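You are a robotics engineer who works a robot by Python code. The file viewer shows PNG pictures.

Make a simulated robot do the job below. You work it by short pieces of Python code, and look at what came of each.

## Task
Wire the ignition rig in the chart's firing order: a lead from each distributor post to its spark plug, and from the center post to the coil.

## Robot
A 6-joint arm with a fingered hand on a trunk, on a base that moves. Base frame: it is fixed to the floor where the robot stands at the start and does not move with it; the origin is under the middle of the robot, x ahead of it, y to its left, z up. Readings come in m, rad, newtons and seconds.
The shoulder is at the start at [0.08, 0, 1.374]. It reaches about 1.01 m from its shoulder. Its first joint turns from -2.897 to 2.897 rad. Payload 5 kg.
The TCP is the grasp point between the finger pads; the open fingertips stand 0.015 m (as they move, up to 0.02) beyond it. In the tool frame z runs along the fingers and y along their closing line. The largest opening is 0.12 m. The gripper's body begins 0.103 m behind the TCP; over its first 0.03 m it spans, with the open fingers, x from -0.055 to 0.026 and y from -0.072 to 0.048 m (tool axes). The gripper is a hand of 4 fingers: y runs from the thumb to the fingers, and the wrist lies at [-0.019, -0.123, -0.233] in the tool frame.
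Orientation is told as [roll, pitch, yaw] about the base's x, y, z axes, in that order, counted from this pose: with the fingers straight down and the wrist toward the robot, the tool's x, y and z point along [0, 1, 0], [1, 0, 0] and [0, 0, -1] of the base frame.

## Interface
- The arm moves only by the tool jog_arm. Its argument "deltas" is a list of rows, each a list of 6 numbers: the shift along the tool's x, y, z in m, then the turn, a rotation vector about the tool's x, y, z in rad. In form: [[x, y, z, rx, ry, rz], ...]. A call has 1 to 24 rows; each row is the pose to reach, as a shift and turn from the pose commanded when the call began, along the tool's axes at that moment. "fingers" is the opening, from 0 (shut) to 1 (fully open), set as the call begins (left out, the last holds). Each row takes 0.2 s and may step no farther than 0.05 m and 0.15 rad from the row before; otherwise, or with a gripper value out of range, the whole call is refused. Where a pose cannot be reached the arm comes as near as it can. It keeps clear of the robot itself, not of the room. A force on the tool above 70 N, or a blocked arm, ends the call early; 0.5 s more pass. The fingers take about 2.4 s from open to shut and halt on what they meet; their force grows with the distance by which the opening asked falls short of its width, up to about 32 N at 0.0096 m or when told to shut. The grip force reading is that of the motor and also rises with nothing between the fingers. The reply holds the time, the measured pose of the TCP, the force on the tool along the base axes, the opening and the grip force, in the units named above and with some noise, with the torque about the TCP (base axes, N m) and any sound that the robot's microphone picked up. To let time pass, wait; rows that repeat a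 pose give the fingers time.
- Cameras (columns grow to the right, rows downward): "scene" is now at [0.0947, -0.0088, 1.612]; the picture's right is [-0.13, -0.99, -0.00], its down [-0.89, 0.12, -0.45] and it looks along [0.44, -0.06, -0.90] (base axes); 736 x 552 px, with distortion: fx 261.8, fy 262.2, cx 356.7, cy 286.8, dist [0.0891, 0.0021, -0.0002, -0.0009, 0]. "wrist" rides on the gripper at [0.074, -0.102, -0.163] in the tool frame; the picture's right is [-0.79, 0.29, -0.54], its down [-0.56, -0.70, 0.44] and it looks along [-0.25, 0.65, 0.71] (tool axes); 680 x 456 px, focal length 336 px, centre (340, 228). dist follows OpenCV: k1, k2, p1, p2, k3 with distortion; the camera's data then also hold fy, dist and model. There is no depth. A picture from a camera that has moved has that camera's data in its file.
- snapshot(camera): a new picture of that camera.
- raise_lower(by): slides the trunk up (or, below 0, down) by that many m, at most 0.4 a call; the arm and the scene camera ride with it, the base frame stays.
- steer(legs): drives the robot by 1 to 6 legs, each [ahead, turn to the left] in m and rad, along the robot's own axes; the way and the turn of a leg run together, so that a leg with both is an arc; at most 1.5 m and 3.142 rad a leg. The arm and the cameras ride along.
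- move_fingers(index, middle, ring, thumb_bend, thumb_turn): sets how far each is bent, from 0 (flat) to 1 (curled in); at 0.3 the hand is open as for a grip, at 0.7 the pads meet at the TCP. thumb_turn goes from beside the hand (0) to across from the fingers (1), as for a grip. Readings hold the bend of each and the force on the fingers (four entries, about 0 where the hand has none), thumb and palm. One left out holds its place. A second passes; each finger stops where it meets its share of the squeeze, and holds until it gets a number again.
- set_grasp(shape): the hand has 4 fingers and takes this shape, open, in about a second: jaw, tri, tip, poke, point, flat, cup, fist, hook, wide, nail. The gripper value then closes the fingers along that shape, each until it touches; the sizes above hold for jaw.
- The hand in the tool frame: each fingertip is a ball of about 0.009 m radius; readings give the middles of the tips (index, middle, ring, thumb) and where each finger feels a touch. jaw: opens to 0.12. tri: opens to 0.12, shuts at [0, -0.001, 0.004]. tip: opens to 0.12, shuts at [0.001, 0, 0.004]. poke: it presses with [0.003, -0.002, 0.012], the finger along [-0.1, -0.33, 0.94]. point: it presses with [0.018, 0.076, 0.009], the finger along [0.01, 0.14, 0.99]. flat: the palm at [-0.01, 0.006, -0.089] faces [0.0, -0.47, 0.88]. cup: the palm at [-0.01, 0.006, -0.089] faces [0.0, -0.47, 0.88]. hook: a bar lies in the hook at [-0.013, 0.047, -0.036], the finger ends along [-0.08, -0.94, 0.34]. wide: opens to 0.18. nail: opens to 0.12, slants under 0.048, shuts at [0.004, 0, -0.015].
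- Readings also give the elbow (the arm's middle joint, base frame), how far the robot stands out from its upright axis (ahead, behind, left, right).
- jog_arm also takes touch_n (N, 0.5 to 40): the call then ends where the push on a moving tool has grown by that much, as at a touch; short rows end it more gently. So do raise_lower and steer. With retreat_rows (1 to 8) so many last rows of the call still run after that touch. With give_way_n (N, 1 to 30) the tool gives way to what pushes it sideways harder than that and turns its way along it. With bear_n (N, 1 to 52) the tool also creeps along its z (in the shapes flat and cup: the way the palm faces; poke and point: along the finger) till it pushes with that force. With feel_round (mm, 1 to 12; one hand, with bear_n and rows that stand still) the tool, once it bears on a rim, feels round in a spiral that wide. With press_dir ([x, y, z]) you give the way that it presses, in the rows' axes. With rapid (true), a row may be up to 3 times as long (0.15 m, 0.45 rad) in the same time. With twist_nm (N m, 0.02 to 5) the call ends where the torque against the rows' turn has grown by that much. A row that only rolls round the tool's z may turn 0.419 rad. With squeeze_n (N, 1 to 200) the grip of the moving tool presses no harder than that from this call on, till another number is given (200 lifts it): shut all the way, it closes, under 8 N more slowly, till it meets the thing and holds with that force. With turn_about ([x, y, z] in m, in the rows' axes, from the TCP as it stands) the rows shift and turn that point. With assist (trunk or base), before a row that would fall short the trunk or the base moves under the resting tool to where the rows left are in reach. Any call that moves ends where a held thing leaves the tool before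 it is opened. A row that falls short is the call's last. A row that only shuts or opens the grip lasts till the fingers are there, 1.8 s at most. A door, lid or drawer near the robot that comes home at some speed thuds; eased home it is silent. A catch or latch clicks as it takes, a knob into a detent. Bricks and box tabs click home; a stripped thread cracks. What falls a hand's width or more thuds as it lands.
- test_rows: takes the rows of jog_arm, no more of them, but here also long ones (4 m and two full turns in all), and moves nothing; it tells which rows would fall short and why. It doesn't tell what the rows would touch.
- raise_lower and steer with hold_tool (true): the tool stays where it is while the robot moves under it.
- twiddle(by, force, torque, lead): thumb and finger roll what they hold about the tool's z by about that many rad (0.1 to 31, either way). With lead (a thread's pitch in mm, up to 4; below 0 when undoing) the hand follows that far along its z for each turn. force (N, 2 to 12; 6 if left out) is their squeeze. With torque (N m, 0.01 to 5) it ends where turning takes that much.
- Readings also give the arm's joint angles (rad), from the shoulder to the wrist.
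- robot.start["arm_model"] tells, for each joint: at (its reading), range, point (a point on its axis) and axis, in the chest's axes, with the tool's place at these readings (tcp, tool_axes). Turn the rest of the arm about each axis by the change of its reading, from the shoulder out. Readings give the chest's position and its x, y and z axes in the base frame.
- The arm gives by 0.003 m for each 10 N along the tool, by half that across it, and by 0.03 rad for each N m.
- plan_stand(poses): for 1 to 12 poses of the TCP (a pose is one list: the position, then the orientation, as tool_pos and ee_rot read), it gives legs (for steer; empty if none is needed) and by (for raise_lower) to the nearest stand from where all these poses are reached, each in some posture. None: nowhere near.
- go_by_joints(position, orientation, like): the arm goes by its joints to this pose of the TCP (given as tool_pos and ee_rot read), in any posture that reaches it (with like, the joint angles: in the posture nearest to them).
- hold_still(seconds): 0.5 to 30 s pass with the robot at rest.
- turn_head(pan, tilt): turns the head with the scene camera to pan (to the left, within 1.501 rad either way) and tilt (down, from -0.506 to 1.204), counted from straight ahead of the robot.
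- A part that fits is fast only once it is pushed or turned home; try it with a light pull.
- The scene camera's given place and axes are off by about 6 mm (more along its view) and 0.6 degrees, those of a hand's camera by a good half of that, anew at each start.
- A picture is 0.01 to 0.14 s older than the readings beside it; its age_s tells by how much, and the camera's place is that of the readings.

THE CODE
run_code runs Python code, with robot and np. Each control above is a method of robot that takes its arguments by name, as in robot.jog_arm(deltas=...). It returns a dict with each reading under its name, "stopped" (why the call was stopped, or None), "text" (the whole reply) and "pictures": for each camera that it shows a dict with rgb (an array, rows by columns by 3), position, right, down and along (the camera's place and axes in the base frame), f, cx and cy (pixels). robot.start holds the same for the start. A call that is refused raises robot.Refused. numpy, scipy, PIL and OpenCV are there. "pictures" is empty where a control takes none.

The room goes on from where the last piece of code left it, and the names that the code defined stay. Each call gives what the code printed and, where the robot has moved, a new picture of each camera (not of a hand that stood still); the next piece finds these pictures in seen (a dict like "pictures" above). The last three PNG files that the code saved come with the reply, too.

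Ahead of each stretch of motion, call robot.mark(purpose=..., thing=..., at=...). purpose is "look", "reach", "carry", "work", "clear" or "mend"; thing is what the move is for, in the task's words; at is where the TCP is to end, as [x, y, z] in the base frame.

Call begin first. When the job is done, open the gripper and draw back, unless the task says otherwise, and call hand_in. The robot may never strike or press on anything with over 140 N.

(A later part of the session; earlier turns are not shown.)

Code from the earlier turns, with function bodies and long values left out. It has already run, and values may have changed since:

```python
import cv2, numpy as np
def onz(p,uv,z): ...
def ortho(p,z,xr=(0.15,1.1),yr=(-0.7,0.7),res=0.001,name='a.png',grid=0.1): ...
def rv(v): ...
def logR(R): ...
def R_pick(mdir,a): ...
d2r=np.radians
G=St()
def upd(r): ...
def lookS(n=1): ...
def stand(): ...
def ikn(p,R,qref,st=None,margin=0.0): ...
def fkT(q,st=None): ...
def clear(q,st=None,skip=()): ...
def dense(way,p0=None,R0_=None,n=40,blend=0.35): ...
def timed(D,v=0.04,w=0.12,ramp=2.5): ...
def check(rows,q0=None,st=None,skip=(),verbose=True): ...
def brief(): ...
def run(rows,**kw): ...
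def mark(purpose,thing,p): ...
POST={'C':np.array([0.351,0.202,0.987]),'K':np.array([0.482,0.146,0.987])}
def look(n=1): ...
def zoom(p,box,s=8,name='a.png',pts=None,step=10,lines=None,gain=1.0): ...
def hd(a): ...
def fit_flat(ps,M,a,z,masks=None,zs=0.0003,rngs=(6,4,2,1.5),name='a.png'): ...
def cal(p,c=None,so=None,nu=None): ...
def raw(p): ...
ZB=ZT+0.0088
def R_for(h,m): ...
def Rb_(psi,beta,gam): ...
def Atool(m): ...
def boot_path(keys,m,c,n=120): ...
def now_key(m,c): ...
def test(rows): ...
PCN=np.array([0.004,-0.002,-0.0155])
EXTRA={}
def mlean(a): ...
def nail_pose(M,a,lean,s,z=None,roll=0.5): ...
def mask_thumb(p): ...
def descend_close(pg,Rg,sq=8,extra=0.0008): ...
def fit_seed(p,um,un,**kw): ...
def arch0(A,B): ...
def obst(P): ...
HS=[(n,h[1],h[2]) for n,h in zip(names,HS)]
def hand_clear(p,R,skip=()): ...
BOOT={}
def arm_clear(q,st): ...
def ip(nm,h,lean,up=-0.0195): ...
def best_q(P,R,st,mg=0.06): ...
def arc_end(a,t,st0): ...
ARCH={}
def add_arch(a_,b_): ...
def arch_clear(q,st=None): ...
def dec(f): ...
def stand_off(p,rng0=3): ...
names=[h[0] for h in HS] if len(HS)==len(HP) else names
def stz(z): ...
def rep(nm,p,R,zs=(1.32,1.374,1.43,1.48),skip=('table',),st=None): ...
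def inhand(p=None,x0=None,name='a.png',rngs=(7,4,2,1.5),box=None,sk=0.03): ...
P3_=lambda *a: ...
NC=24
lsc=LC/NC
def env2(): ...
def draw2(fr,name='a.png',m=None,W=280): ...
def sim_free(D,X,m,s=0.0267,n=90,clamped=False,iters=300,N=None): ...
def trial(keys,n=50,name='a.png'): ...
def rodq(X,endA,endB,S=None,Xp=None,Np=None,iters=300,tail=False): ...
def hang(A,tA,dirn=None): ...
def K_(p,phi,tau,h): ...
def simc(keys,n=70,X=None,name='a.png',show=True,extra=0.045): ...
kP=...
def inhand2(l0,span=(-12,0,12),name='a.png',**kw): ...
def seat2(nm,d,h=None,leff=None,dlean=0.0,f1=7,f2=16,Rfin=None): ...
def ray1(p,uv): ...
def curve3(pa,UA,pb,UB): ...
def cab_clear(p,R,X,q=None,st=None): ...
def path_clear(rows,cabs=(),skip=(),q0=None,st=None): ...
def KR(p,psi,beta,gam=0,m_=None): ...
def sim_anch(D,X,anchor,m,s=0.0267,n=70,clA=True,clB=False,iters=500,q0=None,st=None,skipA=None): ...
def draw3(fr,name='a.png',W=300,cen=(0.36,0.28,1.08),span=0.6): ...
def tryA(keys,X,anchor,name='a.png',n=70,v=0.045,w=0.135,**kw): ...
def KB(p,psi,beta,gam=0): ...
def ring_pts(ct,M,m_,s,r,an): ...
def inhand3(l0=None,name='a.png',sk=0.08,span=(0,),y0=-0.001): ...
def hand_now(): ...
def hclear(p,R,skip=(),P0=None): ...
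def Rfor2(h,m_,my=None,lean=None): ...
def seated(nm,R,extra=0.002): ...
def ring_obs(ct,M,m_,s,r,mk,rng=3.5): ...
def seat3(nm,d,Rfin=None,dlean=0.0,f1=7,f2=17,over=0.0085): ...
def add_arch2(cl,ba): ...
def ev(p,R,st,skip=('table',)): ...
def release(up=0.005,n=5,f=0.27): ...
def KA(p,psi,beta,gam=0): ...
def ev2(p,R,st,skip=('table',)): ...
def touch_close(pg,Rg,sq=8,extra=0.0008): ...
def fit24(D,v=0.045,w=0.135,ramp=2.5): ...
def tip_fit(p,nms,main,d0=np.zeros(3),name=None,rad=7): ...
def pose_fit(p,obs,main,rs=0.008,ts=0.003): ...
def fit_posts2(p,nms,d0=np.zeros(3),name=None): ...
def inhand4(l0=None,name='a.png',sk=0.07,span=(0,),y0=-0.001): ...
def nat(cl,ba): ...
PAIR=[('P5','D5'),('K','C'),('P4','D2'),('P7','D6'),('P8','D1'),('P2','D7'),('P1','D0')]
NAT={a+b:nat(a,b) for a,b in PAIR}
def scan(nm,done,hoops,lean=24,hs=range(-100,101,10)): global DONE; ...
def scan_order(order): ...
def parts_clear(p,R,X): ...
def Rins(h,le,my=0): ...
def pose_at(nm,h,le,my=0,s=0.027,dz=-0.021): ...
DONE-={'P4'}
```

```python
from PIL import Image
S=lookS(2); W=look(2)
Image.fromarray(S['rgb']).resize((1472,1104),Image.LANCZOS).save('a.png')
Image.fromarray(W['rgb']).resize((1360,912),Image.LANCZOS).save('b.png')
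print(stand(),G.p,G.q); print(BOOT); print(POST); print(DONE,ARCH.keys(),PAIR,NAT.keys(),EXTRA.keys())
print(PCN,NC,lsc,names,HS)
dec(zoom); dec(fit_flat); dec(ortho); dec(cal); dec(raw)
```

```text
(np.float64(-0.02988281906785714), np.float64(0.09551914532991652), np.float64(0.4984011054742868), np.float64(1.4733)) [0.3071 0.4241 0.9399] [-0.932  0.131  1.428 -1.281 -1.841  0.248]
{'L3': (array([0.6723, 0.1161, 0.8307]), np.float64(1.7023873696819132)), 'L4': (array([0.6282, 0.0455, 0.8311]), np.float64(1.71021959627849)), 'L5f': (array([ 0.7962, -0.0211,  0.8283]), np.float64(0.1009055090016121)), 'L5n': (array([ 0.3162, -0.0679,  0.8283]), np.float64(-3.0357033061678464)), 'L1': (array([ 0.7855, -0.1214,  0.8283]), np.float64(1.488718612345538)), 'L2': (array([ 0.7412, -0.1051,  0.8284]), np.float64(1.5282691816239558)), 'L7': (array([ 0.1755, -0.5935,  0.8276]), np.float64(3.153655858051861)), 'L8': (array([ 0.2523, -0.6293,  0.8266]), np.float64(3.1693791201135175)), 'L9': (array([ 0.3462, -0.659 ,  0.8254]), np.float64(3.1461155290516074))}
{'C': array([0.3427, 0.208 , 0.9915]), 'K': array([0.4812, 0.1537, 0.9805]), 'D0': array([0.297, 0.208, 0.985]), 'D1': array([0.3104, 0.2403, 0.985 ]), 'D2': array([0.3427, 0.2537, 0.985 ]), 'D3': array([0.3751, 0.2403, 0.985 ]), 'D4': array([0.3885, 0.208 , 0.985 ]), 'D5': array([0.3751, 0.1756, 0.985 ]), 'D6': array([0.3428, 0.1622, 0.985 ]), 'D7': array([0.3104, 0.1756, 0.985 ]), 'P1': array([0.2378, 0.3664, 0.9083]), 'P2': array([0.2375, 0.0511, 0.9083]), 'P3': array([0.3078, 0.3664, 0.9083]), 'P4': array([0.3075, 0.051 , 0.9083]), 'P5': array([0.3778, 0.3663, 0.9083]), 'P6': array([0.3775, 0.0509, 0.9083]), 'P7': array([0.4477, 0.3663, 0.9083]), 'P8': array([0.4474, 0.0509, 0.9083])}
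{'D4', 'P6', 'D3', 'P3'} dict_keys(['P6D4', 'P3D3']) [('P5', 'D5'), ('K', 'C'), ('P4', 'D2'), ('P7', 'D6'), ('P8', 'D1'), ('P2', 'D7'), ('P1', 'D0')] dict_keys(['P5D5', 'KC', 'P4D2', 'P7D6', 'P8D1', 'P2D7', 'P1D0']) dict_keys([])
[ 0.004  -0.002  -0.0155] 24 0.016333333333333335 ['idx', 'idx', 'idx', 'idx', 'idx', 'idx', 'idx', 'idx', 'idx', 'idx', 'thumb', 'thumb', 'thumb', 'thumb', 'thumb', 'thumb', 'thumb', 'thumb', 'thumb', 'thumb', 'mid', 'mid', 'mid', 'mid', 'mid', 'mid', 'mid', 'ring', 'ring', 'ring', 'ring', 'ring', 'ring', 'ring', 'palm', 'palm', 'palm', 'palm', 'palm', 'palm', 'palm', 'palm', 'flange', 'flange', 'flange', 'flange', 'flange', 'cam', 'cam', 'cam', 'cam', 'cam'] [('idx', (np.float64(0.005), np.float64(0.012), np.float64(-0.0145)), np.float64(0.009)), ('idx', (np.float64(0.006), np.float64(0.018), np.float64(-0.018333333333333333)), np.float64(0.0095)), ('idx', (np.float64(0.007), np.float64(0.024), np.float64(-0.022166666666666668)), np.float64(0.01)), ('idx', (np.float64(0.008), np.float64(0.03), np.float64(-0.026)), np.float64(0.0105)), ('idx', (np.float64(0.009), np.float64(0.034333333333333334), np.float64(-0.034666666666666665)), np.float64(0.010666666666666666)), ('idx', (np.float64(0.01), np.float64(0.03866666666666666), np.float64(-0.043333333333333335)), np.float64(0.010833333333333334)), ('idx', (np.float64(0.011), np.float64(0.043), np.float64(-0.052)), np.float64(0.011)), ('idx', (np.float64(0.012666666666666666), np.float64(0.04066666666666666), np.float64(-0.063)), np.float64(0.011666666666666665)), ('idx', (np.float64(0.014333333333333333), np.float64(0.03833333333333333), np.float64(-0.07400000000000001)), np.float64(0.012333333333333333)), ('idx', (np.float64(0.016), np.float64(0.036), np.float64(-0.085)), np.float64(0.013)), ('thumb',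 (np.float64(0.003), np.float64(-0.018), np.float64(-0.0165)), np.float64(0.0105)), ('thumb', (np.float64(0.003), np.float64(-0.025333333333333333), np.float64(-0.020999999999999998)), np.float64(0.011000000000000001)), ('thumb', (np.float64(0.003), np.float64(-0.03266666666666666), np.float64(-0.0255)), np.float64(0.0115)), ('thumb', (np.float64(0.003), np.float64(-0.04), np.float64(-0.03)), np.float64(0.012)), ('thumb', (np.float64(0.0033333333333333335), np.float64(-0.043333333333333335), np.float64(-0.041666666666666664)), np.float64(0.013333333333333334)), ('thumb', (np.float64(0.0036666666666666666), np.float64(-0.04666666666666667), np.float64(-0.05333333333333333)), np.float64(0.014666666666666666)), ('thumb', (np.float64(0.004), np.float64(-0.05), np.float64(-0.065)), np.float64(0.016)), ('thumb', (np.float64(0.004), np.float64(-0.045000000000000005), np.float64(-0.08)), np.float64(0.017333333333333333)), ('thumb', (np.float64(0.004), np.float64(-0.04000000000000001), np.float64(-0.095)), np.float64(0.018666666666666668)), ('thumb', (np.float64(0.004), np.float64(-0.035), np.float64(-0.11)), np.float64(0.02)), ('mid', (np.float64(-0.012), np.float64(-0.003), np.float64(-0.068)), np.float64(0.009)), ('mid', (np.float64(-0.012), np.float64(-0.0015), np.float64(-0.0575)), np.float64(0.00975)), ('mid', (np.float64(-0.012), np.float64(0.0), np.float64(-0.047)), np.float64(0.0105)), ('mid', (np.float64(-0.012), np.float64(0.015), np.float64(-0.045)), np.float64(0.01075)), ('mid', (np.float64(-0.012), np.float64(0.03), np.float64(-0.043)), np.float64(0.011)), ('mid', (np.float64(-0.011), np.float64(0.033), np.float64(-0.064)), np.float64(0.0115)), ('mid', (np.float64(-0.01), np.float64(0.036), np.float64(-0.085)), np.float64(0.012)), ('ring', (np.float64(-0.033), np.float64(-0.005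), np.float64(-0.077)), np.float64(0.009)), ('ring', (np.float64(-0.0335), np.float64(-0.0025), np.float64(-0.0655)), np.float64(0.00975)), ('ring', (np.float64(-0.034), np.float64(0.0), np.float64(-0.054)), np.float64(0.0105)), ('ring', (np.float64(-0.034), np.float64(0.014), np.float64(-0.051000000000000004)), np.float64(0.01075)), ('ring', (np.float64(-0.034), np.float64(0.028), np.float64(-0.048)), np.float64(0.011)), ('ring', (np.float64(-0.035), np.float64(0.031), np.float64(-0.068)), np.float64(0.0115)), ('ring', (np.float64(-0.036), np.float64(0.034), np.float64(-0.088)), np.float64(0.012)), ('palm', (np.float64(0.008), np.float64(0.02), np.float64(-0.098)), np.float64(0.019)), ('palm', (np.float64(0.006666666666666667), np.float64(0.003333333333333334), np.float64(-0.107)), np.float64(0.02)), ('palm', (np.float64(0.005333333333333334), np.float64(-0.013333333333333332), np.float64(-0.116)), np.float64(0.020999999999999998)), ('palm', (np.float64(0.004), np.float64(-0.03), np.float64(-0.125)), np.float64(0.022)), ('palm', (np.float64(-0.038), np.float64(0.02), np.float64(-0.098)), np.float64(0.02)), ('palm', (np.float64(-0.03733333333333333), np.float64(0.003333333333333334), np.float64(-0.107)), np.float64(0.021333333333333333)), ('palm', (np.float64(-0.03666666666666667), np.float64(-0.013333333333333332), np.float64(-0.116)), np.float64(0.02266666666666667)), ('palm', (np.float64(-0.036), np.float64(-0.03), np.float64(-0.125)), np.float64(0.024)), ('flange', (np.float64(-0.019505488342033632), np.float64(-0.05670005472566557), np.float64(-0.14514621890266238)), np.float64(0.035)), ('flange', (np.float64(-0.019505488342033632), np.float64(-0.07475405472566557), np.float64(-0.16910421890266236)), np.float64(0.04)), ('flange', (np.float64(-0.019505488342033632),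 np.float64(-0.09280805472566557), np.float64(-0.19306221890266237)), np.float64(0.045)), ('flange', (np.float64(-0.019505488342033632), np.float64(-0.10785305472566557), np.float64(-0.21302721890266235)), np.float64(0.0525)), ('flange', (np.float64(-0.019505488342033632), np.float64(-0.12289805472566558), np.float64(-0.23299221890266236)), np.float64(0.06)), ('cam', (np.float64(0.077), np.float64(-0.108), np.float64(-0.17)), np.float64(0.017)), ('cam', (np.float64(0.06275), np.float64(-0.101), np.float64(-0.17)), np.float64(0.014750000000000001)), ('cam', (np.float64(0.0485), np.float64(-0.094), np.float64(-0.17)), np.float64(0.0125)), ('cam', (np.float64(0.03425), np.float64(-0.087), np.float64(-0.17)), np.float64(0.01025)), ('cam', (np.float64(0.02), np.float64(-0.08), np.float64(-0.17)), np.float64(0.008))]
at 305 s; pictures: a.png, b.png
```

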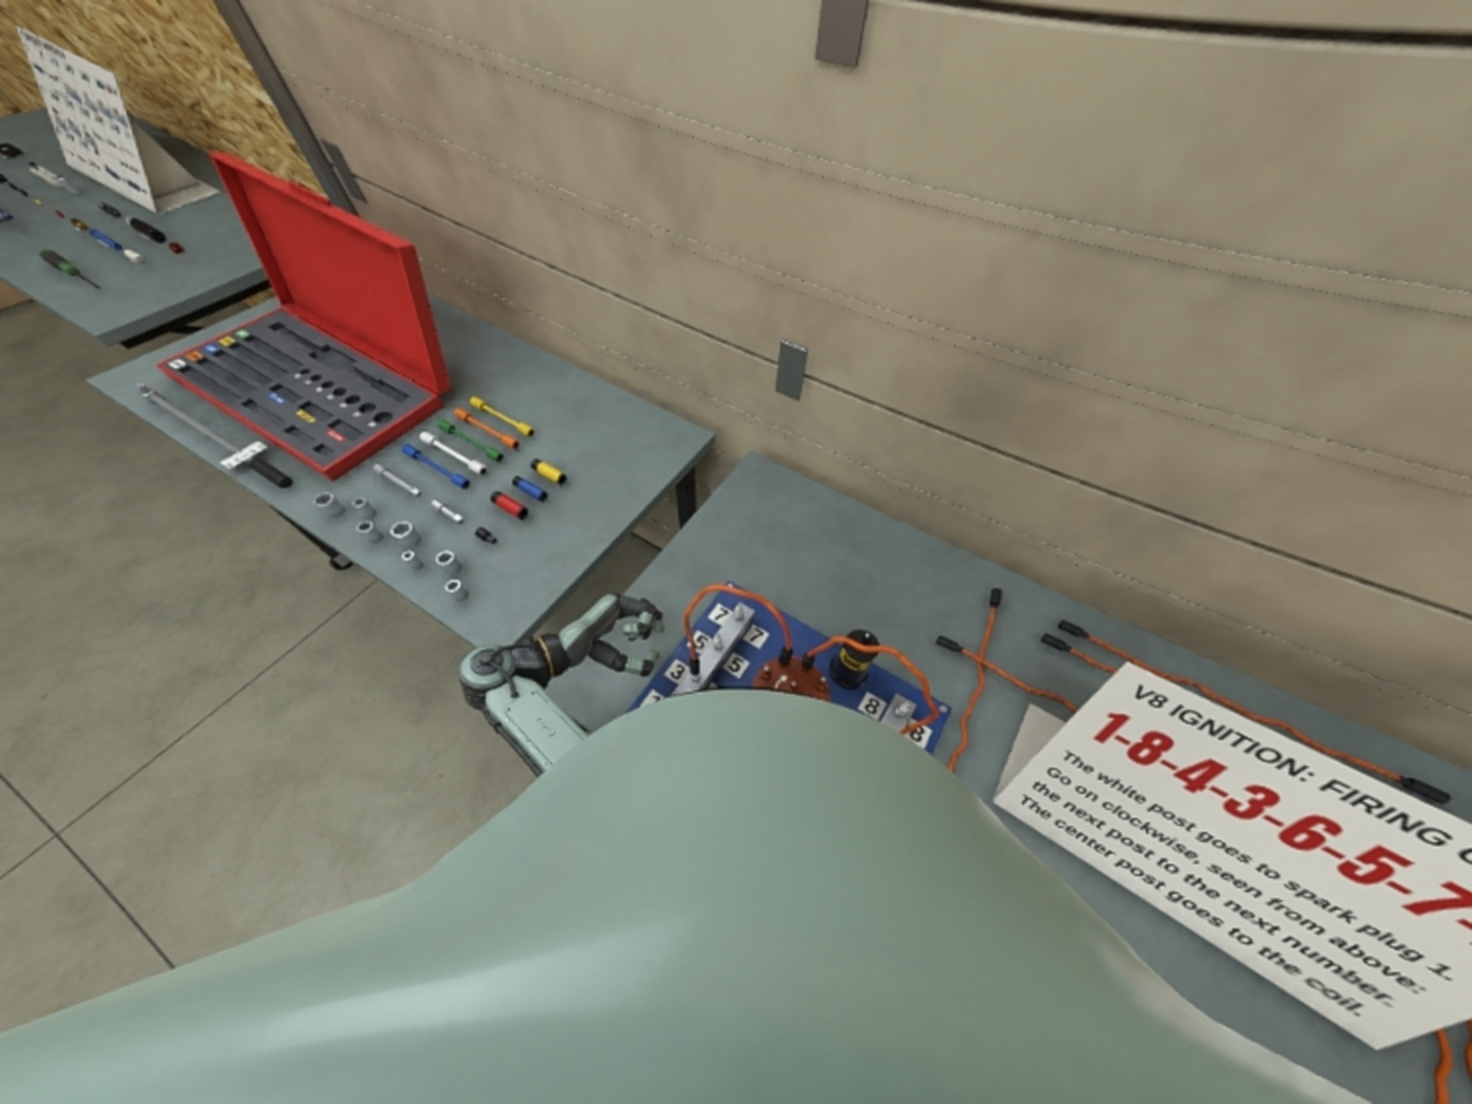

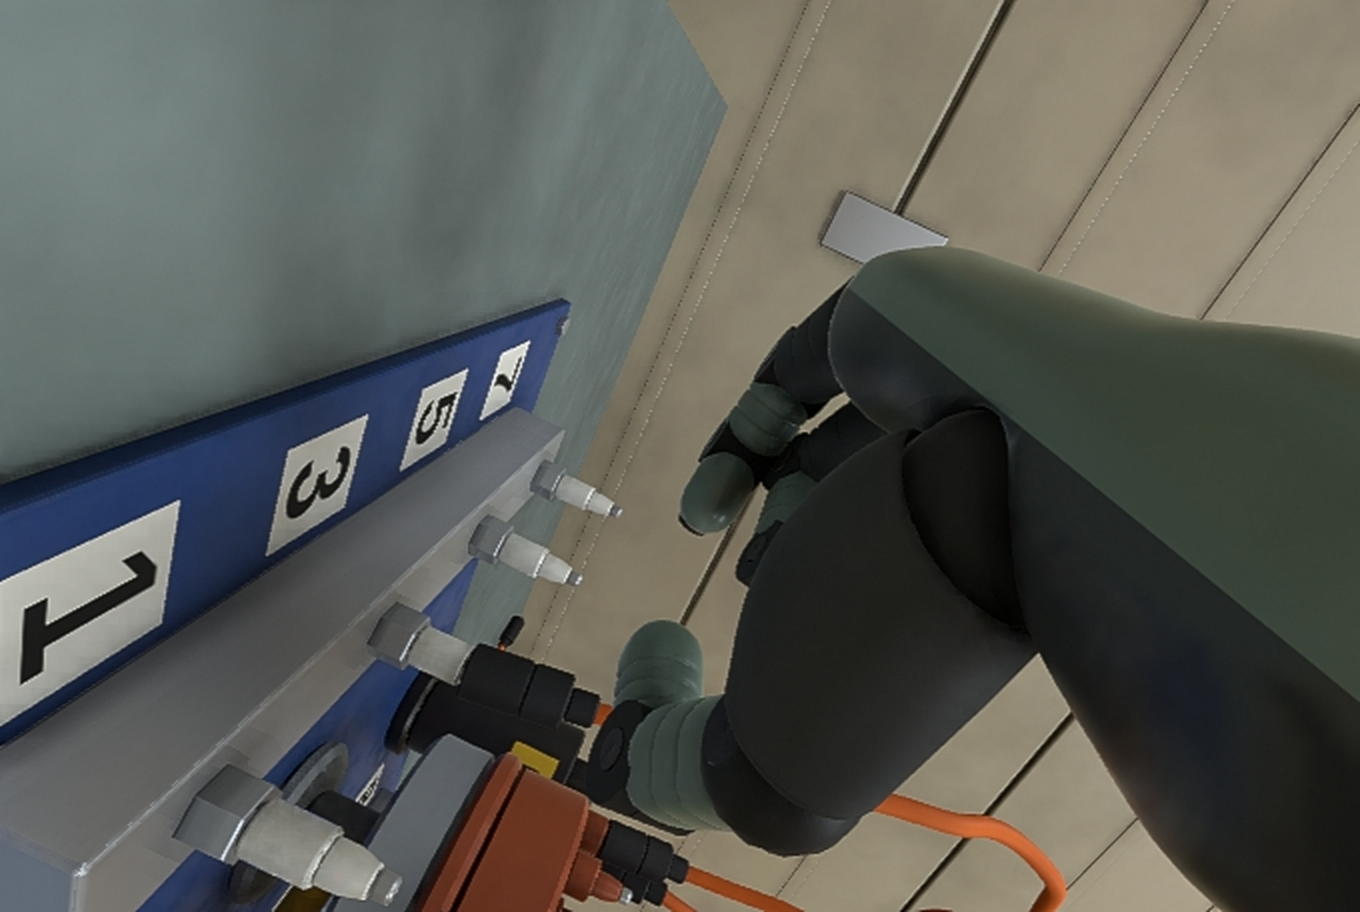

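```python
for f in [zoom,fit_flat,fit_seed,cal,raw,R_pick,rodq,env2,draw2,draw3,arch_clear,parts_clear,hand_now,fkT]:
    print('##',f.__name__,dec(f)[:1500])
print(ARCH['P3D3'].round(3)[::3],ARCH['P6D4'].round(3)[::3])
zoom(S,(440,270,736,440),5,'a.png')
```

```text
## zoom (p,box,s,name,pts,step,lines,gain) if FALSE isinstance(p,dict) goto 58; goto 60; L58:; L60:; a=p; if FALSE (gain!=1) goto 132; a=(255*((a/255.0)**(1/gain))).astype('u1'); L132:; box=tuple(fn{(.0) L10:; b=next(.0); yield int(round(b)); int(round(b)); goto 10; L64:; return None}(box)); im=Image.fromarray(a).crop(box); im=im.resize([int((im.width*s)),int((im.height*s))],Image.BICUBIC); D=ImageDraw.Draw(im,'RGBA'); f=fn{(x,y) return [(((x-box[0])+0.5)*s),(((y-box[1])+0.5)*s)]}; L506:; x=next(range((-(-box[0]//step)*step),box[2],step)); X=f(x,0)[0]; D.line([[X,0],[X,8]],fill=(255, 255, 0)); D.text([(X-8),9],str(x),fill=(255, 255, 0)); goto 506; L642:; L700:; y=next(range((-(-box[1]//step)*step),box[3],step)); Y=f(0,y)[1]; D.line([[0,Y],[8,Y]],fill=(255, 255, 0)); D.text([10,(Y-5)],str(y),fill=(255, 255, 0)); goto 700; L836:; if NONE pts goto 850; goto 852; L850:; L852:; L854:; q=next([]); X=f(*q[:2],**)#0; Y=#1; D.line([[(X-5),Y],[(X+5),Y]],fill=(0, 255, 0)); D.line([[X,(Y-5)],[X,(Y+5)]],fill=(0, 255, 0)); goto 854; L992:; if TRUE lines goto 1016; L1016:; L1018:; L=next([]); L1060:; q=next(L); yield f(*q,**); goto 1060; L1080:; D.line([],fill=(0, 255, 255, 200)); goto 1018; L1100:; if FALSE name goto 1152; im.save(name); L1152:; return im; q=pts
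## fit_flat (ps,M,a,z,masks,zs,rngs,name) f=fn{(p,x) return boot_outline(p,np.array([x[0],x[1],x[3]]),hd(x[2]))}; x=fit_outline(ps,f,[M[0],M[1],a,z],[0.01,0.01,0.3,zs],masks,rngs)#0; sd=#1; dat=#2; q=#3; print('boot',x,('deg %.1f'%np.degrees(x[2])),'sd',sd,q); if FALSE name goto 524; U=f(ps[0],x)[0]; c=U.mean(0); zoom(ps[0],[(c[0]-50),(c[1]-40),(c[0]+50),(c[1]+40)],7,name,pts=U[dat[0][2]],lines=[proj(ps[0],np.array([[x[0],x[1],x[3]],(np.array([x[0],x[1],x[3]])-(0.07*hd(x[2])))]))],gain=1.5); L524:; return [np.array([x[0],x[1],x[3]]),x[2]]
## fit_seed (p,um,un) Mo=onz(p,um,ZB); Ne=onz(p,un,ZB); return fit_flat(*[[p],Mo,np.arctan2(*(Mo-Ne)[[1,0]],**),ZB],**map('zs',0.0002)+*kw)
## cal (p,c,so,nu) if NOT_NONE c goto 44; goto 46; L44:; L46:; c=c; R=Rc(p); pos=(p['position']+(R@c[:3])); R=(R@rv(c[3:])); if NOT_NONE nu goto 166; goto 168; L166:; L168:; nu=nu; if NONE nu goto 278; o=(p['tp']+(p['tR']@WT)); Rn=rv(nu[3:]); pos=(((Rn@(pos-o))+o)+nu[:3]); R=(Rn@R); L278:; if NOT_NONE so goto 358; goto 360; L358:; L360:; so=so; if NONE so goto 492; o=np.array((0.35, 0.2, 0)); Rs=Rz(so[2]); pos=(((Rs@(pos-o))+o)+[so[0],so[1],0]); R=(Rs@R); L492:; q=dict(p); q['position']=pos; q['right']=R.T#0; q['down']=#1; q['along']=#2; return q
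## raw (p) return cal(p,so=np.zeros(3),nu=np.zeros(6))
## R_pick (mdir,a) m=np.array([np.cos(mdir),np.sin(mdir),0]); dn=np.array((0, 0, -1.0)); z=((np.cos(a)*dn)+(np.sin(a)*m)); x=((np.cos(a)*m)-(np.sin(a)*dn)); return np.array([x,np.cross(z,x),z]).T
## rodq (X,endA,endB,S,Xp,Np,iters,tail) w=RODP['w']; wb=RODP['wb']; mu=RODP['mu']; n=len(X); L0=np.full((n-1),lsc); rad=np.full(n,0.0035); W=np.full(n,(w*lsc)); kb=np.full((n-2),(1/lsc)); if FALSE tail goto 468; STORE_SLICE; STORE_SLICE; STORE_SLICE; kb[-1]=(kb[-1]*=40); kb[-2]=(kb[-2]*=RODP['tk']); rad[-3]=0.006; L468:; ks=2000000.0; kc=500000.0; sc=0.001; free=np.ones(n,bool); X=X.copy(); if NONE endA goto 596; free[0]=False; X[0]=endA[0]; L596:; if NONE endB goto 628; free[-1]=False; X[-1]=endB[0]; L628:; if NONE S goto 796; S=S[(np.linalg.norm((X[[:,None]]-S[[None,:,:3]]),axis=2).min(0)<(S[[:,3]]+0.04))]; L796:; full=fn{(P) g=np.zeros_like(P); e=np.diff(P,axis=0); l=np.sqrt((e*e).sum(1)); t=(e/l[[:,None]]); E=((0.5*ks)*((l-L0)**2).sum()); ge=((ks*(l-L0)[[:,None]])*t); c=(t[:-1]*t[1:]).sum(1); E=(E+=(kb*(1-c)).sum()); gt=np.zeros_like(t); STORE_SLICE; STORE_SLICE; if NONE endA goto 646; if NONE endA[1] goto 646; E=(E+=((2/lsc)*(1-(t[0]@endA[1])))); gt[0]=(gt[0]-=((2/lsc)*endA[1])); L646:; if NONE endB goto 768; if NONE endB[1] goto 768; E=(E+=((2/lsc)*(1+(t[-1]@endB[1])))); gt[-1]=(gt[-1]+=((2/lsc)*endB[1])); L768:; ge=(ge+=((gt-(t*(gt*t).sum(1)[[:,None]]))/l[[:,None]])); STORE_SLICE; STORE_SLICE; E=(E+=(W*P[[:,2]]).sum()); g[[:,2]]=(g[[:,2]]+=W); on=((((P[[:,0]]>0.145)&(P[[:,1]]<0.58))&(P[[:,1]]>-0.69))&(P[[:,2]]>(ZT-0.02))); d=(np.minimum(((P[[:,2]]-ZT)-rad),0)*on); E=(E+=((0.5*kc)*(d*d).sum())); g[[:,2]]=(g[[:,2]]+=(kc*d)); N=(-kc*d); if NONE Np goto 1536; dx=(P-Xp)[[:,:2]]; r
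## env2 () E=[env_spheres()]; L28:; sg=next((1, -1)); L110:; u=next(np.arange(0.22,0.48,0.02)); yield [u,(RP['v0']+(sg*RP['hw'])),(ZT+0.022),0.02]; goto 110; L184:; E.append([]); goto 28; L206:; L250:; A_=next(ARCH.values()); E.append(np.c_[[np.r_[[A_,((A_[1:]+A_[:-1])/2)]],np.full(((2*len(A_))-1),0.0045)]]); goto 250; L460:; return np.concatenate(E); u=?
## draw2 (fr,name,m,W) sh=Image.new('RGB',[(W*len(fr)),(W*2)],(235, 235, 235)); D=ImageDraw.Draw(sh); k=(W/0.75); L162:; j=next(enumerate(fr))#0; UNPACK_EX; X=#1; S=it; p=?; R=?; _=?; L212:; f=next([fn{(P) return [((j*W)+((0.62-P[1])*k)),((0.85-P[0])*k)]},fn{(P) return [((j*W)+((0.62-P[1])*k)),(W+((1.52-P[2])*k))]}]); L222:; s=next(S); x=f(s)#0; y=#1; D.ellipse([(x-(s[3]*k)),(y-(s[3]*k)),(x+(s[3]*k)),(y+(s[3]*k))],outline=(120, 150, 130)); goto 222; L356:; L396:; P=next(X); yield f(P); goto 396; L420:; D.line([],fill=(230, 90, 20),width=3); goto 212; L442:; D.line([[(j*W),0],[(j*W),(2*W)]],fill=(0, 0, 0)); goto 162; L512:; sh.save(name); return None; P=?
## draw3 (fr,name,W,cen,span) sh=Image.new('RGB',[(W*len(fr)),(W*3)],(235, 235, 235)); D=ImageDraw.Draw(sh); k=(W/span); L170:; j=next(enumerate(fr))#0; UNPACK_EX; X=#1; S=it; p=?; R=?; _=?; L212:; row=next(enumerate((((0, -1, 0), (-1, 0, 0)), ((0, -1, 0), (0, 0, -1)), ((1, 0, 0), (0, 0, -1)))))#0; a=#1#0; b=#1; f=fn{(P) return [(((j*W)+(W/2))+(np.dot((P[:3]-np.array(cen)),a)*k)),(((row*W)+(W/2))+(np.dot((P[:3]-np.array(cen)),b)*k))]}; L258:; s=next(S); x=f(s)#0; y=#1; if FALSE ((j*W)<x) goto 334; if TRUE (x<((j+1)*W)) goto 332; goto 258; L332:; goto 340; L334:; goto 258; L340:; if FALSE ((row*W)<y) goto 390; if TRUE (y<((row+1)*W)) goto 388; goto 258; L388:; goto 396; L390:; goto 258; L396:; D.ellipse([(x-(s[3]*k)),(y-(s[3]*k)),(x+(s[3]*k)),(y+(s[3]*k))],outline=(120,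 150, 130)); goto 258; L504:; L544:; P=next(X); yield f(P); goto 544; L570:; D.line([],fill=(230, 90, 20),width=3); D.line([[0,(row*W)],[(W*len(fr)),(row*W)]],fill=(0, 0, 0)); goto 212; L672:; D.line([[(j*W),0],[(j*W),(3*W)]],fill=(0, 0, 0)); goto 170; L744:; sh.save(name); return None; P=?
## arch_clear (q,st) p=fkT(q,st)#0; R=#1; pts=#2; t=np.linspace(0,1,7)[[:,None]]; P=np.r_[[(p+(HP@R.T)),((pts[2]*(1-t))+(pts[4]*t)),((pts[2]*0.8)+((pts[1]*0.2)*np.ones((1, 3))))]]; rad=np.r_[[HR,(0.065, 0.055, 0.05, 0.05, 0.05, 0.055, 0.06),0.06]]; L392:; k=next(ARCH.items())#0; X=#1; MAP_ADD; goto 392; L580:; round(float((np.linalg.norm((P[[:,None]]-X[None]),axis=2)-rad[[:,None]]).min()),3); X=map(); k=it; return k; k=?
## parts_clear (p,R,X) L80:; a=next(zip(X[:-1],X[1:]))#0; b=#1; yield np.linspace(a,b,4); goto 80; L138:; Xd=np.concatenate([]); d=((np.linalg.norm(((p+(HP@R.T))[[:,None]]-Xd[None]),axis=2)-HR[[:,None]])-0.0035).min(1); return [min(d),names[d.argmin()]]; b=?; a=?
## hand_now () P=HP.copy(); dI=(G.tips[0]-HP[0]); dT=(G.tips[3]-HP[10]); L180:; i=next(range(10)); P[i]=(P[i]+=(dI*max(0,(1-(i/9))))); goto 180; L252:; L278:; i=next(range(10)); P[(10+i)]=(P[(10+i)]+=(dT*max(0,(1-(i/9))))); goto 278; L356:; return P
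## fkT (q,st) if TRUE st goto 38; L38:; st=stand(); p=fk(q)#0; R=#1; pts=#2; _=#3; Rb=Rz(st[2]); o=np.array([st[0],st[1],st[3]]); return [((Rb@p)+o),(Rb@R),((pts@Rb.T)+o)]
[[0.308 0.366 0.931]
 [0.308 0.373 0.979]
 [0.311 0.384 1.027]
 [0.321 0.383 1.075]
 [0.338 0.359 1.112]
 [0.357 0.316 1.121]
 [0.369 0.275 1.097]
 [0.373 0.251 1.055]
 [0.375 0.24  1.008]] [[0.377 0.051 0.931]
 [0.377 0.046 0.979]
 [0.377 0.041 1.028]
 [0.377 0.05  1.076]
 [0.38  0.081 1.113]
 [0.383 0.128 1.12 ]
 [0.386 0.17  1.097]
 [0.388 0.195 1.055]
 [0.388 0.208 1.007]]
at 305 s; pictures: a.png
```

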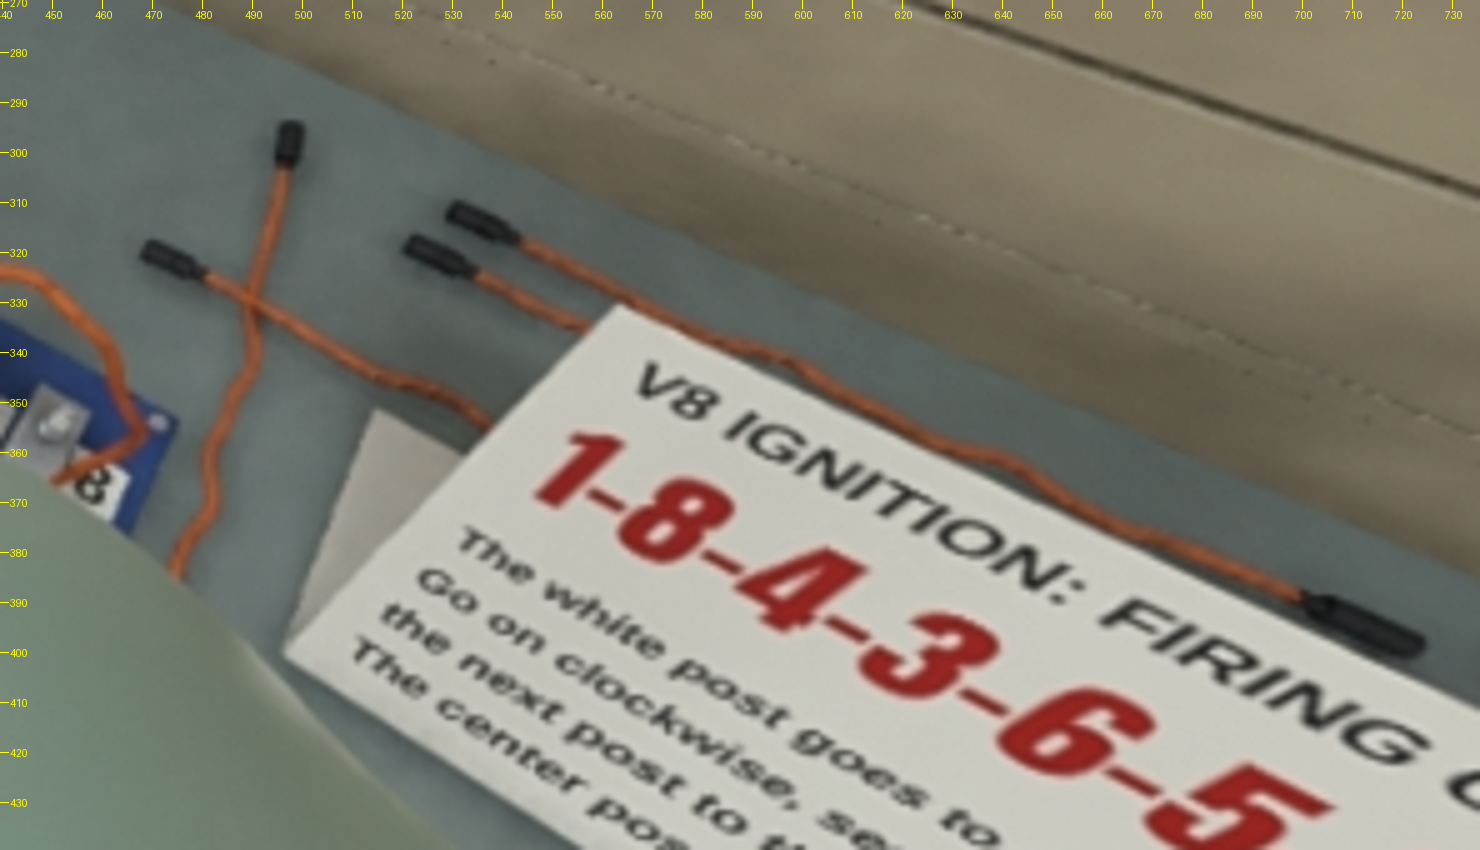

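```python
Sc=raw(S)
print([onz(Sc,uv,ZB).round(4) for uv in [(468,319.5),(481,324),(497.5,294),(496.5,303),(529,311.5),(543,317),(520.5,318.5),(534,323.5),(724,399),(700,390)]])
M4,a4=BOOT['L4'][0].copy(),d2r(94); M4[2]=ZB
for le in (0,5,10,15,20):
    pg,Rg=nail_pose(M4,a4,le,0.0265,roll=1.2)
    for z in (1.40,1.473,1.53):
        print(le,z,ev2(pg,Rg,stz(z)))
for h in (-60,-75,-90):
    for le in (5,15):
        p,R=ip('P5',h,le,-0.02)
        for z in (1.40,1.473): print('P5',h,le,z,ev2(p,R,stz(z),skip=('table','P5')))
print(kP if 'kP' in globals() else None)
```

```text
Traceback (most recent call last):
  File "code160", line 1, in <module>
    Sc=raw(S)
  File "code24", line 53, in raw
    def raw(p): return cal(p,so=np.zeros(3),nu=np.zeros(6))   # as the arm readings see it
                       ~~~^^^^^^^^^^^^^^^^^^^^^^^^^^^^^^^^^
  File "code24", line 6, in cal
    o=p['tp']+p['tR']@WT;Rn=rv(nu[3:]);pos=Rn@(pos-o)+o+nu[:3];R=Rn@R
      ~^^^^^^
KeyError: 'tp'
at 305 s; pictures: none, as the robot has not moved
```

```python
Sc=S
print([onz(Sc,uv,ZB).round(4) for uv in [(468,319.5),(481,324),(497.5,294),(496.5,303),(529,311.5),(543,317),(520.5,318.5),(534,323.5),(724,399),(700,390)]])
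M4,a4=BOOT['L4'][0].copy(),d2r(94); M4[2]=ZB
for le in (0,5,10,15,20):
    pg,Rg=nail_pose(M4,a4,le,0.0265,roll=1.2)
    for z in (1.40,1.473,1.53):
        print(le,z,ev2(pg,Rg,stz(z)))
for h in (-60,-75,-90):
    for le in (5,15):
        p,R=ip('P5',h,le,-0.02)
        for z in (1.40,1.473): print('P5',h,le,z,ev2(p,R,stz(z),skip=('table','P5')))
print(kP if 'kP' in globals() else None)
```

```text
[array([0.6433, 0.0519, 0.8283]), array([0.6524, 0.0074, 0.8283]), array([0.8111, 0.0009, 0.8283]), array([ 0.7696, -0.0091,  0.8283]), array([ 0.7991, -0.115 ,  0.8283]), array([ 0.8034, -0.1601,  0.8283]), array([ 0.7531, -0.0987,  0.8283]), array([ 0.7592, -0.1418,  0.8283]), array([ 0.805 , -0.6054,  0.8283]), array([ 0.7989, -0.5594,  0.8283])]
0 1.4 q2 0.30 q3 1.47 q6 -1.18 q7 -0.39 c (0.031, 'fore', 'P6') ar [-0.024, 0.152]
0 1.473 q2 0.30 q3 1.25 q6 -0.97 q7 -0.45 c (0.04, 'flange', 'chart') ar [-0.023, 0.16]
0 1.53 q2 0.34 q3 1.02 q6 -0.79 q7 -0.52 c (0.04, 'flange', 'chart') ar [-0.018, 0.171]
5 1.4 q2 0.32 q3 1.43 q6 -1.20 q7 -0.41 c (0.022, 'flange', 'chart') ar [-0.022, 0.162]
5 1.473 q2 0.32 q3 1.21 q6 -1.00 q7 -0.49 c (0.022, 'flange', 'chart') ar [-0.019, 0.169]
5 1.53 q2 0.37 q3 0.97 q6 -0.82 q7 -0.58 c (0.022, 'flange', 'chart') ar [-0.009, 0.181]
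10 1.4 q2 0.33 q3 1.39 q6 -1.22 q7 -0.42 c (0.003, 'flange', 'chart') ar [-0.015, 0.171]
10 1.473 q2 0.35 q3 1.16 q6 -1.02 q7 -0.52 c (0.003, 'flange', 'chart') ar [-0.011, 0.179]
10 1.53 q2 0.40 q3 0.90 q6 -0.84 q7 -0.64 c (0.003, 'flange', 'chart') ar [0.003, 0.192]
15 1.4 q2 0.35 q3 1.34 q6 -1.24 q7 -0.43 c (-0.016, 'flange', 'chart') ar [-0.005, 0.177]
15 1.473 q2 0.38 q3 1.10 q6 -1.04 q7 -0.55 c (-0.016, 'flange', 'chart') ar [0.0, 0.186]
15 1.53 q2 0.44 q3 0.82 q6 -0.86 q7 -0.70 c (-0.016, 'flange', 'chart') ar [0.015, 0.202]
20 1.4 q2 0.38 q3 1.29 q6 -1.25 q7 -0.44 c (-0.034, 'flange', 'chart') ar [0.007, 0.183]
20 1.473 q2 0.41 q3 1.03 q6 -1.06 q7 -0.59 c (-0.034, 'flange', 'chart') ar [0.012, 0.193]
20 1.53 q2 0.49 q3 0.71 q6 -0.88 q7 -0.77 c (-0.034, 'flange', 'chart') ar [0.029, 0.213]
P5 -60 5 1.4 q2 0.00 q3 1.58 q6 -1.63 q7 0.05 c (-0.007, 'thumb', 'P3') ar [0.168, 0.006]
P5 -60 5 1.473 q2 0.04 q3 1.32 q6 -1.62 q7 0.27 c (-0.007, 'thumb', 'P3') ar [0.168, 0.006]
P5 -60 15 1.4 q2 -0.02 q3 1.71 q6 -1.62 q7 0.05 c (-0.007, 'thumb', 'P3') ar [0.168, 0.002]
P5 -60 15 1.473 q2 -0.00 q3 1.48 q6 -1.58 q7 0.26 c (-0.007, 'thumb', 'P3') ar [0.168, 0.002]
P5 -75 5 1.4 q2 0.16 q3 1.39 q6 -1.85 q7 0.10 c (0.005, 'thumb', 'P3') ar [0.171, 0.017]
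P5 -75 5 1.473 q2 0.21 q3 1.10 q6 -1.82 q7 0.34 c (0.005, 'thumb', 'P3') ar [0.171, 0.017]
P5 -75 15 1.4 q2 0.13 q3 1.54 q6 -1.83 q7 0.12 c (0.005, 'thumb', 'P3') ar [0.171, 0.015]
P5 -75 15 1.473 q2 0.15 q3 1.29 q6 -1.78 q7 0.34 c (0.005, 'thumb', 'P3') ar [0.171, 0.015]
P5 -90 5 1.4 -
P5 -90 5 1.473 -
P5 -90 15 1.4 -
P5 -90 15 1.473 q2 0.31 q3 1.07 q6 -1.96 q7 0.46 c (0.014, 'thumb', 'P3') ar [0.174, 0.025]
[(array([0.7114, 0.3324, 1.2686]), np.float64(1.8994684281903056), np.float64(-0.07357023908727042), np.float64(0.002469770948528255)), (array([0.61 , 0.39 , 1.255]), np.float64(2.443460952792061), np.float64(0.4886921905584123), np.float64(-0.3141592653589793)), (array([0.52 , 0.425, 1.215]), np.float64(3.2114058236695664), np.float64(0.7853981633974483), np.float64(-0.9424777960769379)), (array([0.465, 0.43 , 1.145]), np.float64(3.5255650890285457), np.float64(0.9075712110370514), np.float64(-1.3439035240356338)), (array([0.41 , 0.415, 1.07 ]), np.float64(3.4557519189487724), np.float64(1.0122909661567112), np.float64(-1.3962634015954636)), (array([0.35 , 0.388, 1.005]), np.float64(3.246312408709453), np.float64(1.1868238913561442), np.float64(-1.2566370614359172)), (array([0.3078, 0.3664, 0.9603]), np.float64(2.530727415391778), np.float64(1.4486232791552935), np.float64(-0.5759586531581288))]
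at 305 s; pictures: none, as the robot has not moved
```

```python
st0=stand()
def stf(a,z):
    x,y,h=arc_end(a,0,stand()); return (x,y,h,z)
for z in (1.50,1.53,1.55):
    pg,Rg=nail_pose(M4,a4,8,0.0265,roll=1.2)
    print(z,'pick',ev2(pg,Rg,stz(z)))
    for h in (-75,-82):
        for le in (5,12):
            p,R=ip('P5',h,le,-0.02)
            print('  P5',h,le,ev2(p,R,stz(z),skip=('table','P5')))
    for hdg in (0,15,30):
      for bh in (hdg,hdg+35):
        neck=POST['P5']+0.29*hd(d2r(hdg)); Mt=neck+0.0425*hd(d2r(bh)); Mt[2]=ZB
        p,R=nail_pose(Mt,d2r(bh),17,0.0265)
        print('  tail',hdg,bh,ev2(p,R,stz(z)),'| F',ev2(p,R,stf(0.04,z)))
    for a in (-0.1,-0.15,-0.2):
        p,R=ip('D5',42,22,-0.02)
        print('  D5',a,ev2(p,R,stf(a,z),skip=('table','D5')))
```

```text
1.5 pick q2 0.36 q3 1.07 q6 -0.93 q7 -0.55 c (0.01, 'flange', 'chart') ar [-0.01, 0.18]
  P5 -75 5 q2 0.25 q3 0.96 q6 -1.80 q7 0.45 c (0.005, 'thumb', 'P3') ar [0.171, 0.017]
  P5 -75 12 q2 0.19 q3 1.12 q6 -1.77 q7 0.43 c (0.005, 'thumb', 'P3') ar [0.171, 0.016]
  P5 -82 5 q2 0.34 q3 0.82 q6 -1.88 q7 0.51 c (0.01, 'thumb', 'P3') ar [0.173, 0.022]
  P5 -82 12 q2 0.27 q3 1.00 q6 -1.85 q7 0.49 c (0.01, 'thumb', 'P3') ar [0.173, 0.02]
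  tail 0 0 - | F -
  tail 0 35 q2 0.68 q3 0.47 q6 -0.96 q7 1.99 c (0.08, 'fore', 'D3') ar [0.109, -0.017] | F q2 0.47 q3 0.84 q6 -1.08 q7 1.85 c (0.051, 'fore', 'D3') ar [0.087, -0.043]
  tail 15 15 - | F -
  tail 15 50 q2 0.72 q3 0.39 q6 -0.81 q7 1.87 c (0.101, 'palm', 'board') ar [0.137, -0.006] | F q2 0.49 q3 0.81 q6 -0.96 q7 1.71 c (0.074, 'fore', 'D3') ar [0.109, -0.045]
  tail 30 30 - | F -
  tail 30 65 q2 0.68 q3 0.46 q6 -0.73 q7 1.66 c (0.095, 'palm', 'board') ar [0.153, -0.009] | F q2 0.48 q3 0.83 q6 -0.87 q7 1.53 c (0.091, 'fore', 'D3') ar [0.13, -0.039]
  D5 -0.1 q2 0.00 q3 1.69 q6 -1.79 q7 -2.84 c (0.002, 'idx', 'C') ar [0.015, 0.047]
  D5 -0.15 q2 0.09 q3 1.58 q6 -1.70 q7 -2.83 c (0.002, 'idx', 'C') ar [0.015, 0.047]
  D5 -0.2 q2 0.19 q3 1.46 q6 -1.62 q7 -2.84 c (0.002, 'idx', 'C') ar [0.015, 0.047]
1.53 pick q2 0.39 q3 0.93 q6 -0.83 q7 -0.62 c (0.01, 'flange', 'chart') ar [-0.002, 0.187]
  P5 -75 5 q2 0.31 q3 0.77 q6 -1.78 q7 0.58 c (0.005, 'thumb', 'P3') ar [0.171, 0.017]
  P5 -75 12 q2 0.24 q3 0.96 q6 -1.75 q7 0.54 c (0.005, 'thumb', 'P3') ar [0.171, 0.016]
  P5 -82 5 q2 0.43 q3 0.57 q6 -1.84 q7 0.68 c (0.01, 'thumb', 'P3') ar [0.173, 0.022]
  P5 -82 12 q2 0.33 q3 0.83 q6 -1.82 q7 0.61 c (0.01, 'thumb', 'P3') ar [0.173, 0.02]
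  tail 0 0 - | F -
  tail 0 35 - | F q2 0.54 q3 0.64 q6 -0.98 q7 1.97 c (0.075, 'fore', 'D3') ar [0.104, -0.022]
  tail 15 15 - | F -
  tail 15 50 - | F q2 0.56 q3 0.59 q6 -0.85 q7 1.83 c (0.097, 'fore', 'D3') ar [0.129, -0.016]
  tail 30 30 - | F -
  tail 30 65 - | F q2 0.54 q3 0.63 q6 -0.75 q7 1.65 c (0.095, 'palm', 'board') ar [0.147, -0.015]
  D5 -0.1 q2 0.01 q3 1.60 q6 -1.76 q7 -2.93 c (0.002, 'idx', 'C') ar [0.015, 0.047]
  D5 -0.15 q2 0.09 q3 1.49 q6 -1.67 q7 -2.92 c (0.002, 'idx', 'C') ar [0.015, 0.047]
  D5 -0.2 q2 0.19 q3 1.37 q6 -1.59 q7 -2.92 c (0.002, 'idx', 'C') ar [0.015, 0.047]
1.55 pick q2 0.42 q3 0.81 q6 -0.76 q7 -0.67 c (0.01, 'flange', 'chart') ar [0.005, 0.194]
  P5 -75 5 q2 0.38 q3 0.58 q6 -1.75 q7 0.70 c (0.005, 'thumb', 'P3') ar [0.171, 0.017]
  P5 -75 12 q2 0.27 q3 0.84 q6 -1.72 q7 0.63 c (0.005, 'thumb', 'P3') ar [0.171, 0.016]
  P5 -82 5 -
  P5 -82 12 q2 0.38 q3 0.67 q6 -1.79 q7 0.71 c (0.01, 'thumb', 'P3') ar [0.173, 0.02]
  tail 0 0 - | F -
  tail 0 35 - | F q2 0.63 q3 0.40 q6 -0.87 q7 2.10 c (0.102, 'fore', 'D3') ar [0.127, 0.012]
  tail 15 15 - | F -
  tail 15 50 - | F -
  tail 30 30 - | F -
  tail 30 65 - | F q2 0.64 q3 0.37 q6 -0.64 q7 1.82 c (0.095, 'palm', 'board') ar [0.172, 0.019]
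  D5 -0.1 -
  D5 -0.15 -
  D5 -0.2 -
at 305 s; pictures: none, as the robot has not moved
```

```python
m=mlean(d2r(8)); c=PCN
pg,Rg=nail_pose(M4,a4,8,0.0265,roll=1.2)
dz=1.50-stand()[3]
p0=G.p+[0,0,dz]; R0_=G.R.copy(); st=stz(1.50)
def slerp(Ra,Rb,t): return Ra@rv(logR(Ra.T@Rb)*t)
print(np.degrees(np.linalg.norm(logR(R0_.T@Rg))))
way=[(np.array([0.325,0.46,1.04]),slerp(R0_,Rg,0.08)),(np.array([0.43,0.44,1.15]),slerp(R0_,Rg,0.4)),(np.array([0.58,0.27,1.13]),slerp(R0_,Rg,0.8)),(np.array([0.635,0.08,0.99]),Rg),(pg+[0,0,0.05],Rg)]
rows=fit24(dense(way,p0,R0_))
cc=path_clear(rows,q0=G.q,st=st,skip=('table',))
for (p,R),q in zip(rows,cc['qs']): print(p.round(3),q.round(2),arch_clear(q,st),clear(q,st,('table',)))
```

```text
83.69039941520073
rows 22 clear (0.02, 'flange', 'chart', 21) joint margin 0.14 max step 0.16 end q [ 0.85  0.33  1.26  0.4  -1.08 -0.47]
   P6D4 hand [0.1041, 'flange'] 19 arm 0.0 19
   P3D3 hand [0.0497, 'thumb'] 0 arm 0.094 9
[0.309 0.428 0.975] [-0.93  0.13  1.46 -1.29 -1.85  0.22] {'P6D4': 0.24, 'P3D3': 0.053} (0.064, 'thumb', 'P3')
[0.315 0.439 0.997] [-0.91  0.16  1.52 -1.28 -1.86  0.17] {'P6D4': 0.247, 'P3D3': 0.057} (0.084, 'thumb', 'P3')
[0.326 0.455 1.033] [-0.88  0.2   1.6  -1.28 -1.87  0.1 ] {'P6D4': 0.259, 'P3D3': 0.066} (0.119, 'thumb', 'P3')
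[0.351 0.455 1.067] [-0.81  0.23  1.72 -1.23 -1.86  0.05] {'P6D4': 0.259, 'P3D3': 0.067} (0.147, 'thumb', 'P3')
[0.38  0.45  1.097] [-0.72  0.26  1.83 -1.16 -1.86  0.  ] {'P6D4': 0.247, 'P3D3': 0.072} (0.175, 'fore', 'D0')
[0.409 0.443 1.126] [-0.63  0.3   1.92 -1.07 -1.87 -0.03] {'P6D4': 0.232, 'P3D3': 0.084} (0.166, 'fore', 'D0')
[0.439 0.425 1.143] [-0.51  0.33  2.   -0.96 -1.87 -0.05] {'P6D4': 0.213, 'P3D3': 0.093} (0.153, 'fore', 'D0')
[0.469 0.396 1.145] [-0.38  0.32  2.07 -0.82 -1.85 -0.05] {'P6D4': 0.192, 'P3D3': 0.097} (0.136, 'fore', 'D0')
[0.497 0.364 1.141] [-0.24  0.31  2.11 -0.68 -1.83 -0.03] {'P6D4': 0.173, 'P3D3': 0.101} (0.121, 'fore', 'D0')
[0.525 0.332 1.137] [-0.09  0.31  2.12 -0.52 -1.81 -0.02] {'P6D4': 0.148, 'P3D3': 0.094} (0.109, 'fore', 'D0')
[0.552 0.299 1.131] [ 0.06  0.32  2.11 -0.36 -1.78 -0.01] {'P6D4': 0.124, 'P3D3': 0.094} (0.1, 'fore', 'D0')
[0.574 0.265 1.118] [ 0.19  0.32  2.08 -0.22 -1.73 -0.01] {'P6D4': 0.1, 'P3D3': 0.098} (0.098, 'fore', 'D0')
[0.59 0.23 1.1 ] [ 0.31  0.31  2.03 -0.1  -1.68 -0.02] {'P6D4': 0.08, 'P3D3': 0.108} (0.099, 'fore', 'D0')
[0.601 0.197 1.076] [ 0.42  0.29  1.97 -0.   -1.61 -0.05] {'P6D4': 0.06, 'P3D3': 0.119} (0.105, 'fore', 'D7')
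[0.611 0.163 1.051] [ 0.51  0.28  1.9   0.09 -1.54 -0.09] {'P6D4': 0.042, 'P3D3': 0.131} (0.108, 'fore', 'D7')
[0.621 0.13  1.027] [ 0.61  0.29  1.81  0.17 -1.48 -0.13] {'P6D4': 0.027, 'P3D3': 0.144} (0.112, 'fore', 'D7')
[0.629 0.097 1.   ] [ 0.69  0.3   1.71  0.25 -1.42 -0.19] {'P6D4': 0.018, 'P3D3': 0.157} (0.115, 'fore', 'D7')
[0.634 0.07  0.967] [ 0.75  0.31  1.59  0.3  -1.34 -0.26] {'P6D4': 0.01, 'P3D3': 0.167} (0.101, 'flange', 'chart')
[0.633 0.05  0.93 ] [ 0.79  0.31  1.49  0.33 -1.25 -0.33] {'P6D4': 0.004, 'P3D3': 0.173} (0.067, 'flange', 'chart')
[0.633 0.032 0.894] [ 0.82  0.31  1.37  0.37 -1.16 -0.41] {'P6D4': 0.001, 'P3D3': 0.178} (0.041, 'flange', 'chart')
[0.632 0.021 0.871] [ 0.85  0.32  1.29  0.39 -1.1  -0.46] {'P6D4': -0.0, 'P3D3': 0.182} (0.025, 'flange', 'chart')
[0.632 0.017 0.864] [ 0.85  0.33  1.26  0.4  -1.08 -0.47] {'P6D4': -0.0, 'P3D3': 0.184} (0.02, 'flange', 'chart')
at 305 s; pictures: none, as the robot has not moved
```

```python
mark('reach','third lead, its boot for spark plug 5',pg)
upd(robot.raise_lower(by=round(float(dz),3))); print(stand(),G.p)
rows=fit24(dense(way))
r=run(rows)
look(2); print(G.p,G.q)
M4,a4=fit_flat([raw(G.W)],M4,a4,0.8286,[mask_thumb(G.W)],zs=0.0004,name='a.png')
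Image.fromarray(G.W['rgb']).resize((1360,912),Image.LANCZOS).save('b.png')
```

```text
(np.float64(-0.028950530954197702), np.float64(0.09510581873613223), np.float64(0.4984011054742868), np.float64(1.5006)) [0.306  0.4247 0.9636]
t 311.2 p [0.6337 0.0178 0.8635] F [ 1.  -0.6  0. ] w 0.0336 grip 0.0 stop None {}
[0.6337 0.017  0.8633] [ 0.852  0.332  1.25   0.407 -1.072 -0.483]
boot [0.6324 0.046  1.6217 0.8291] deg 92.9 sd [0.0004 0.0001 0.0076 0.0007] (37, 0.3)
at 311 s; pictures: scene, wrist, a.png, b.png
```

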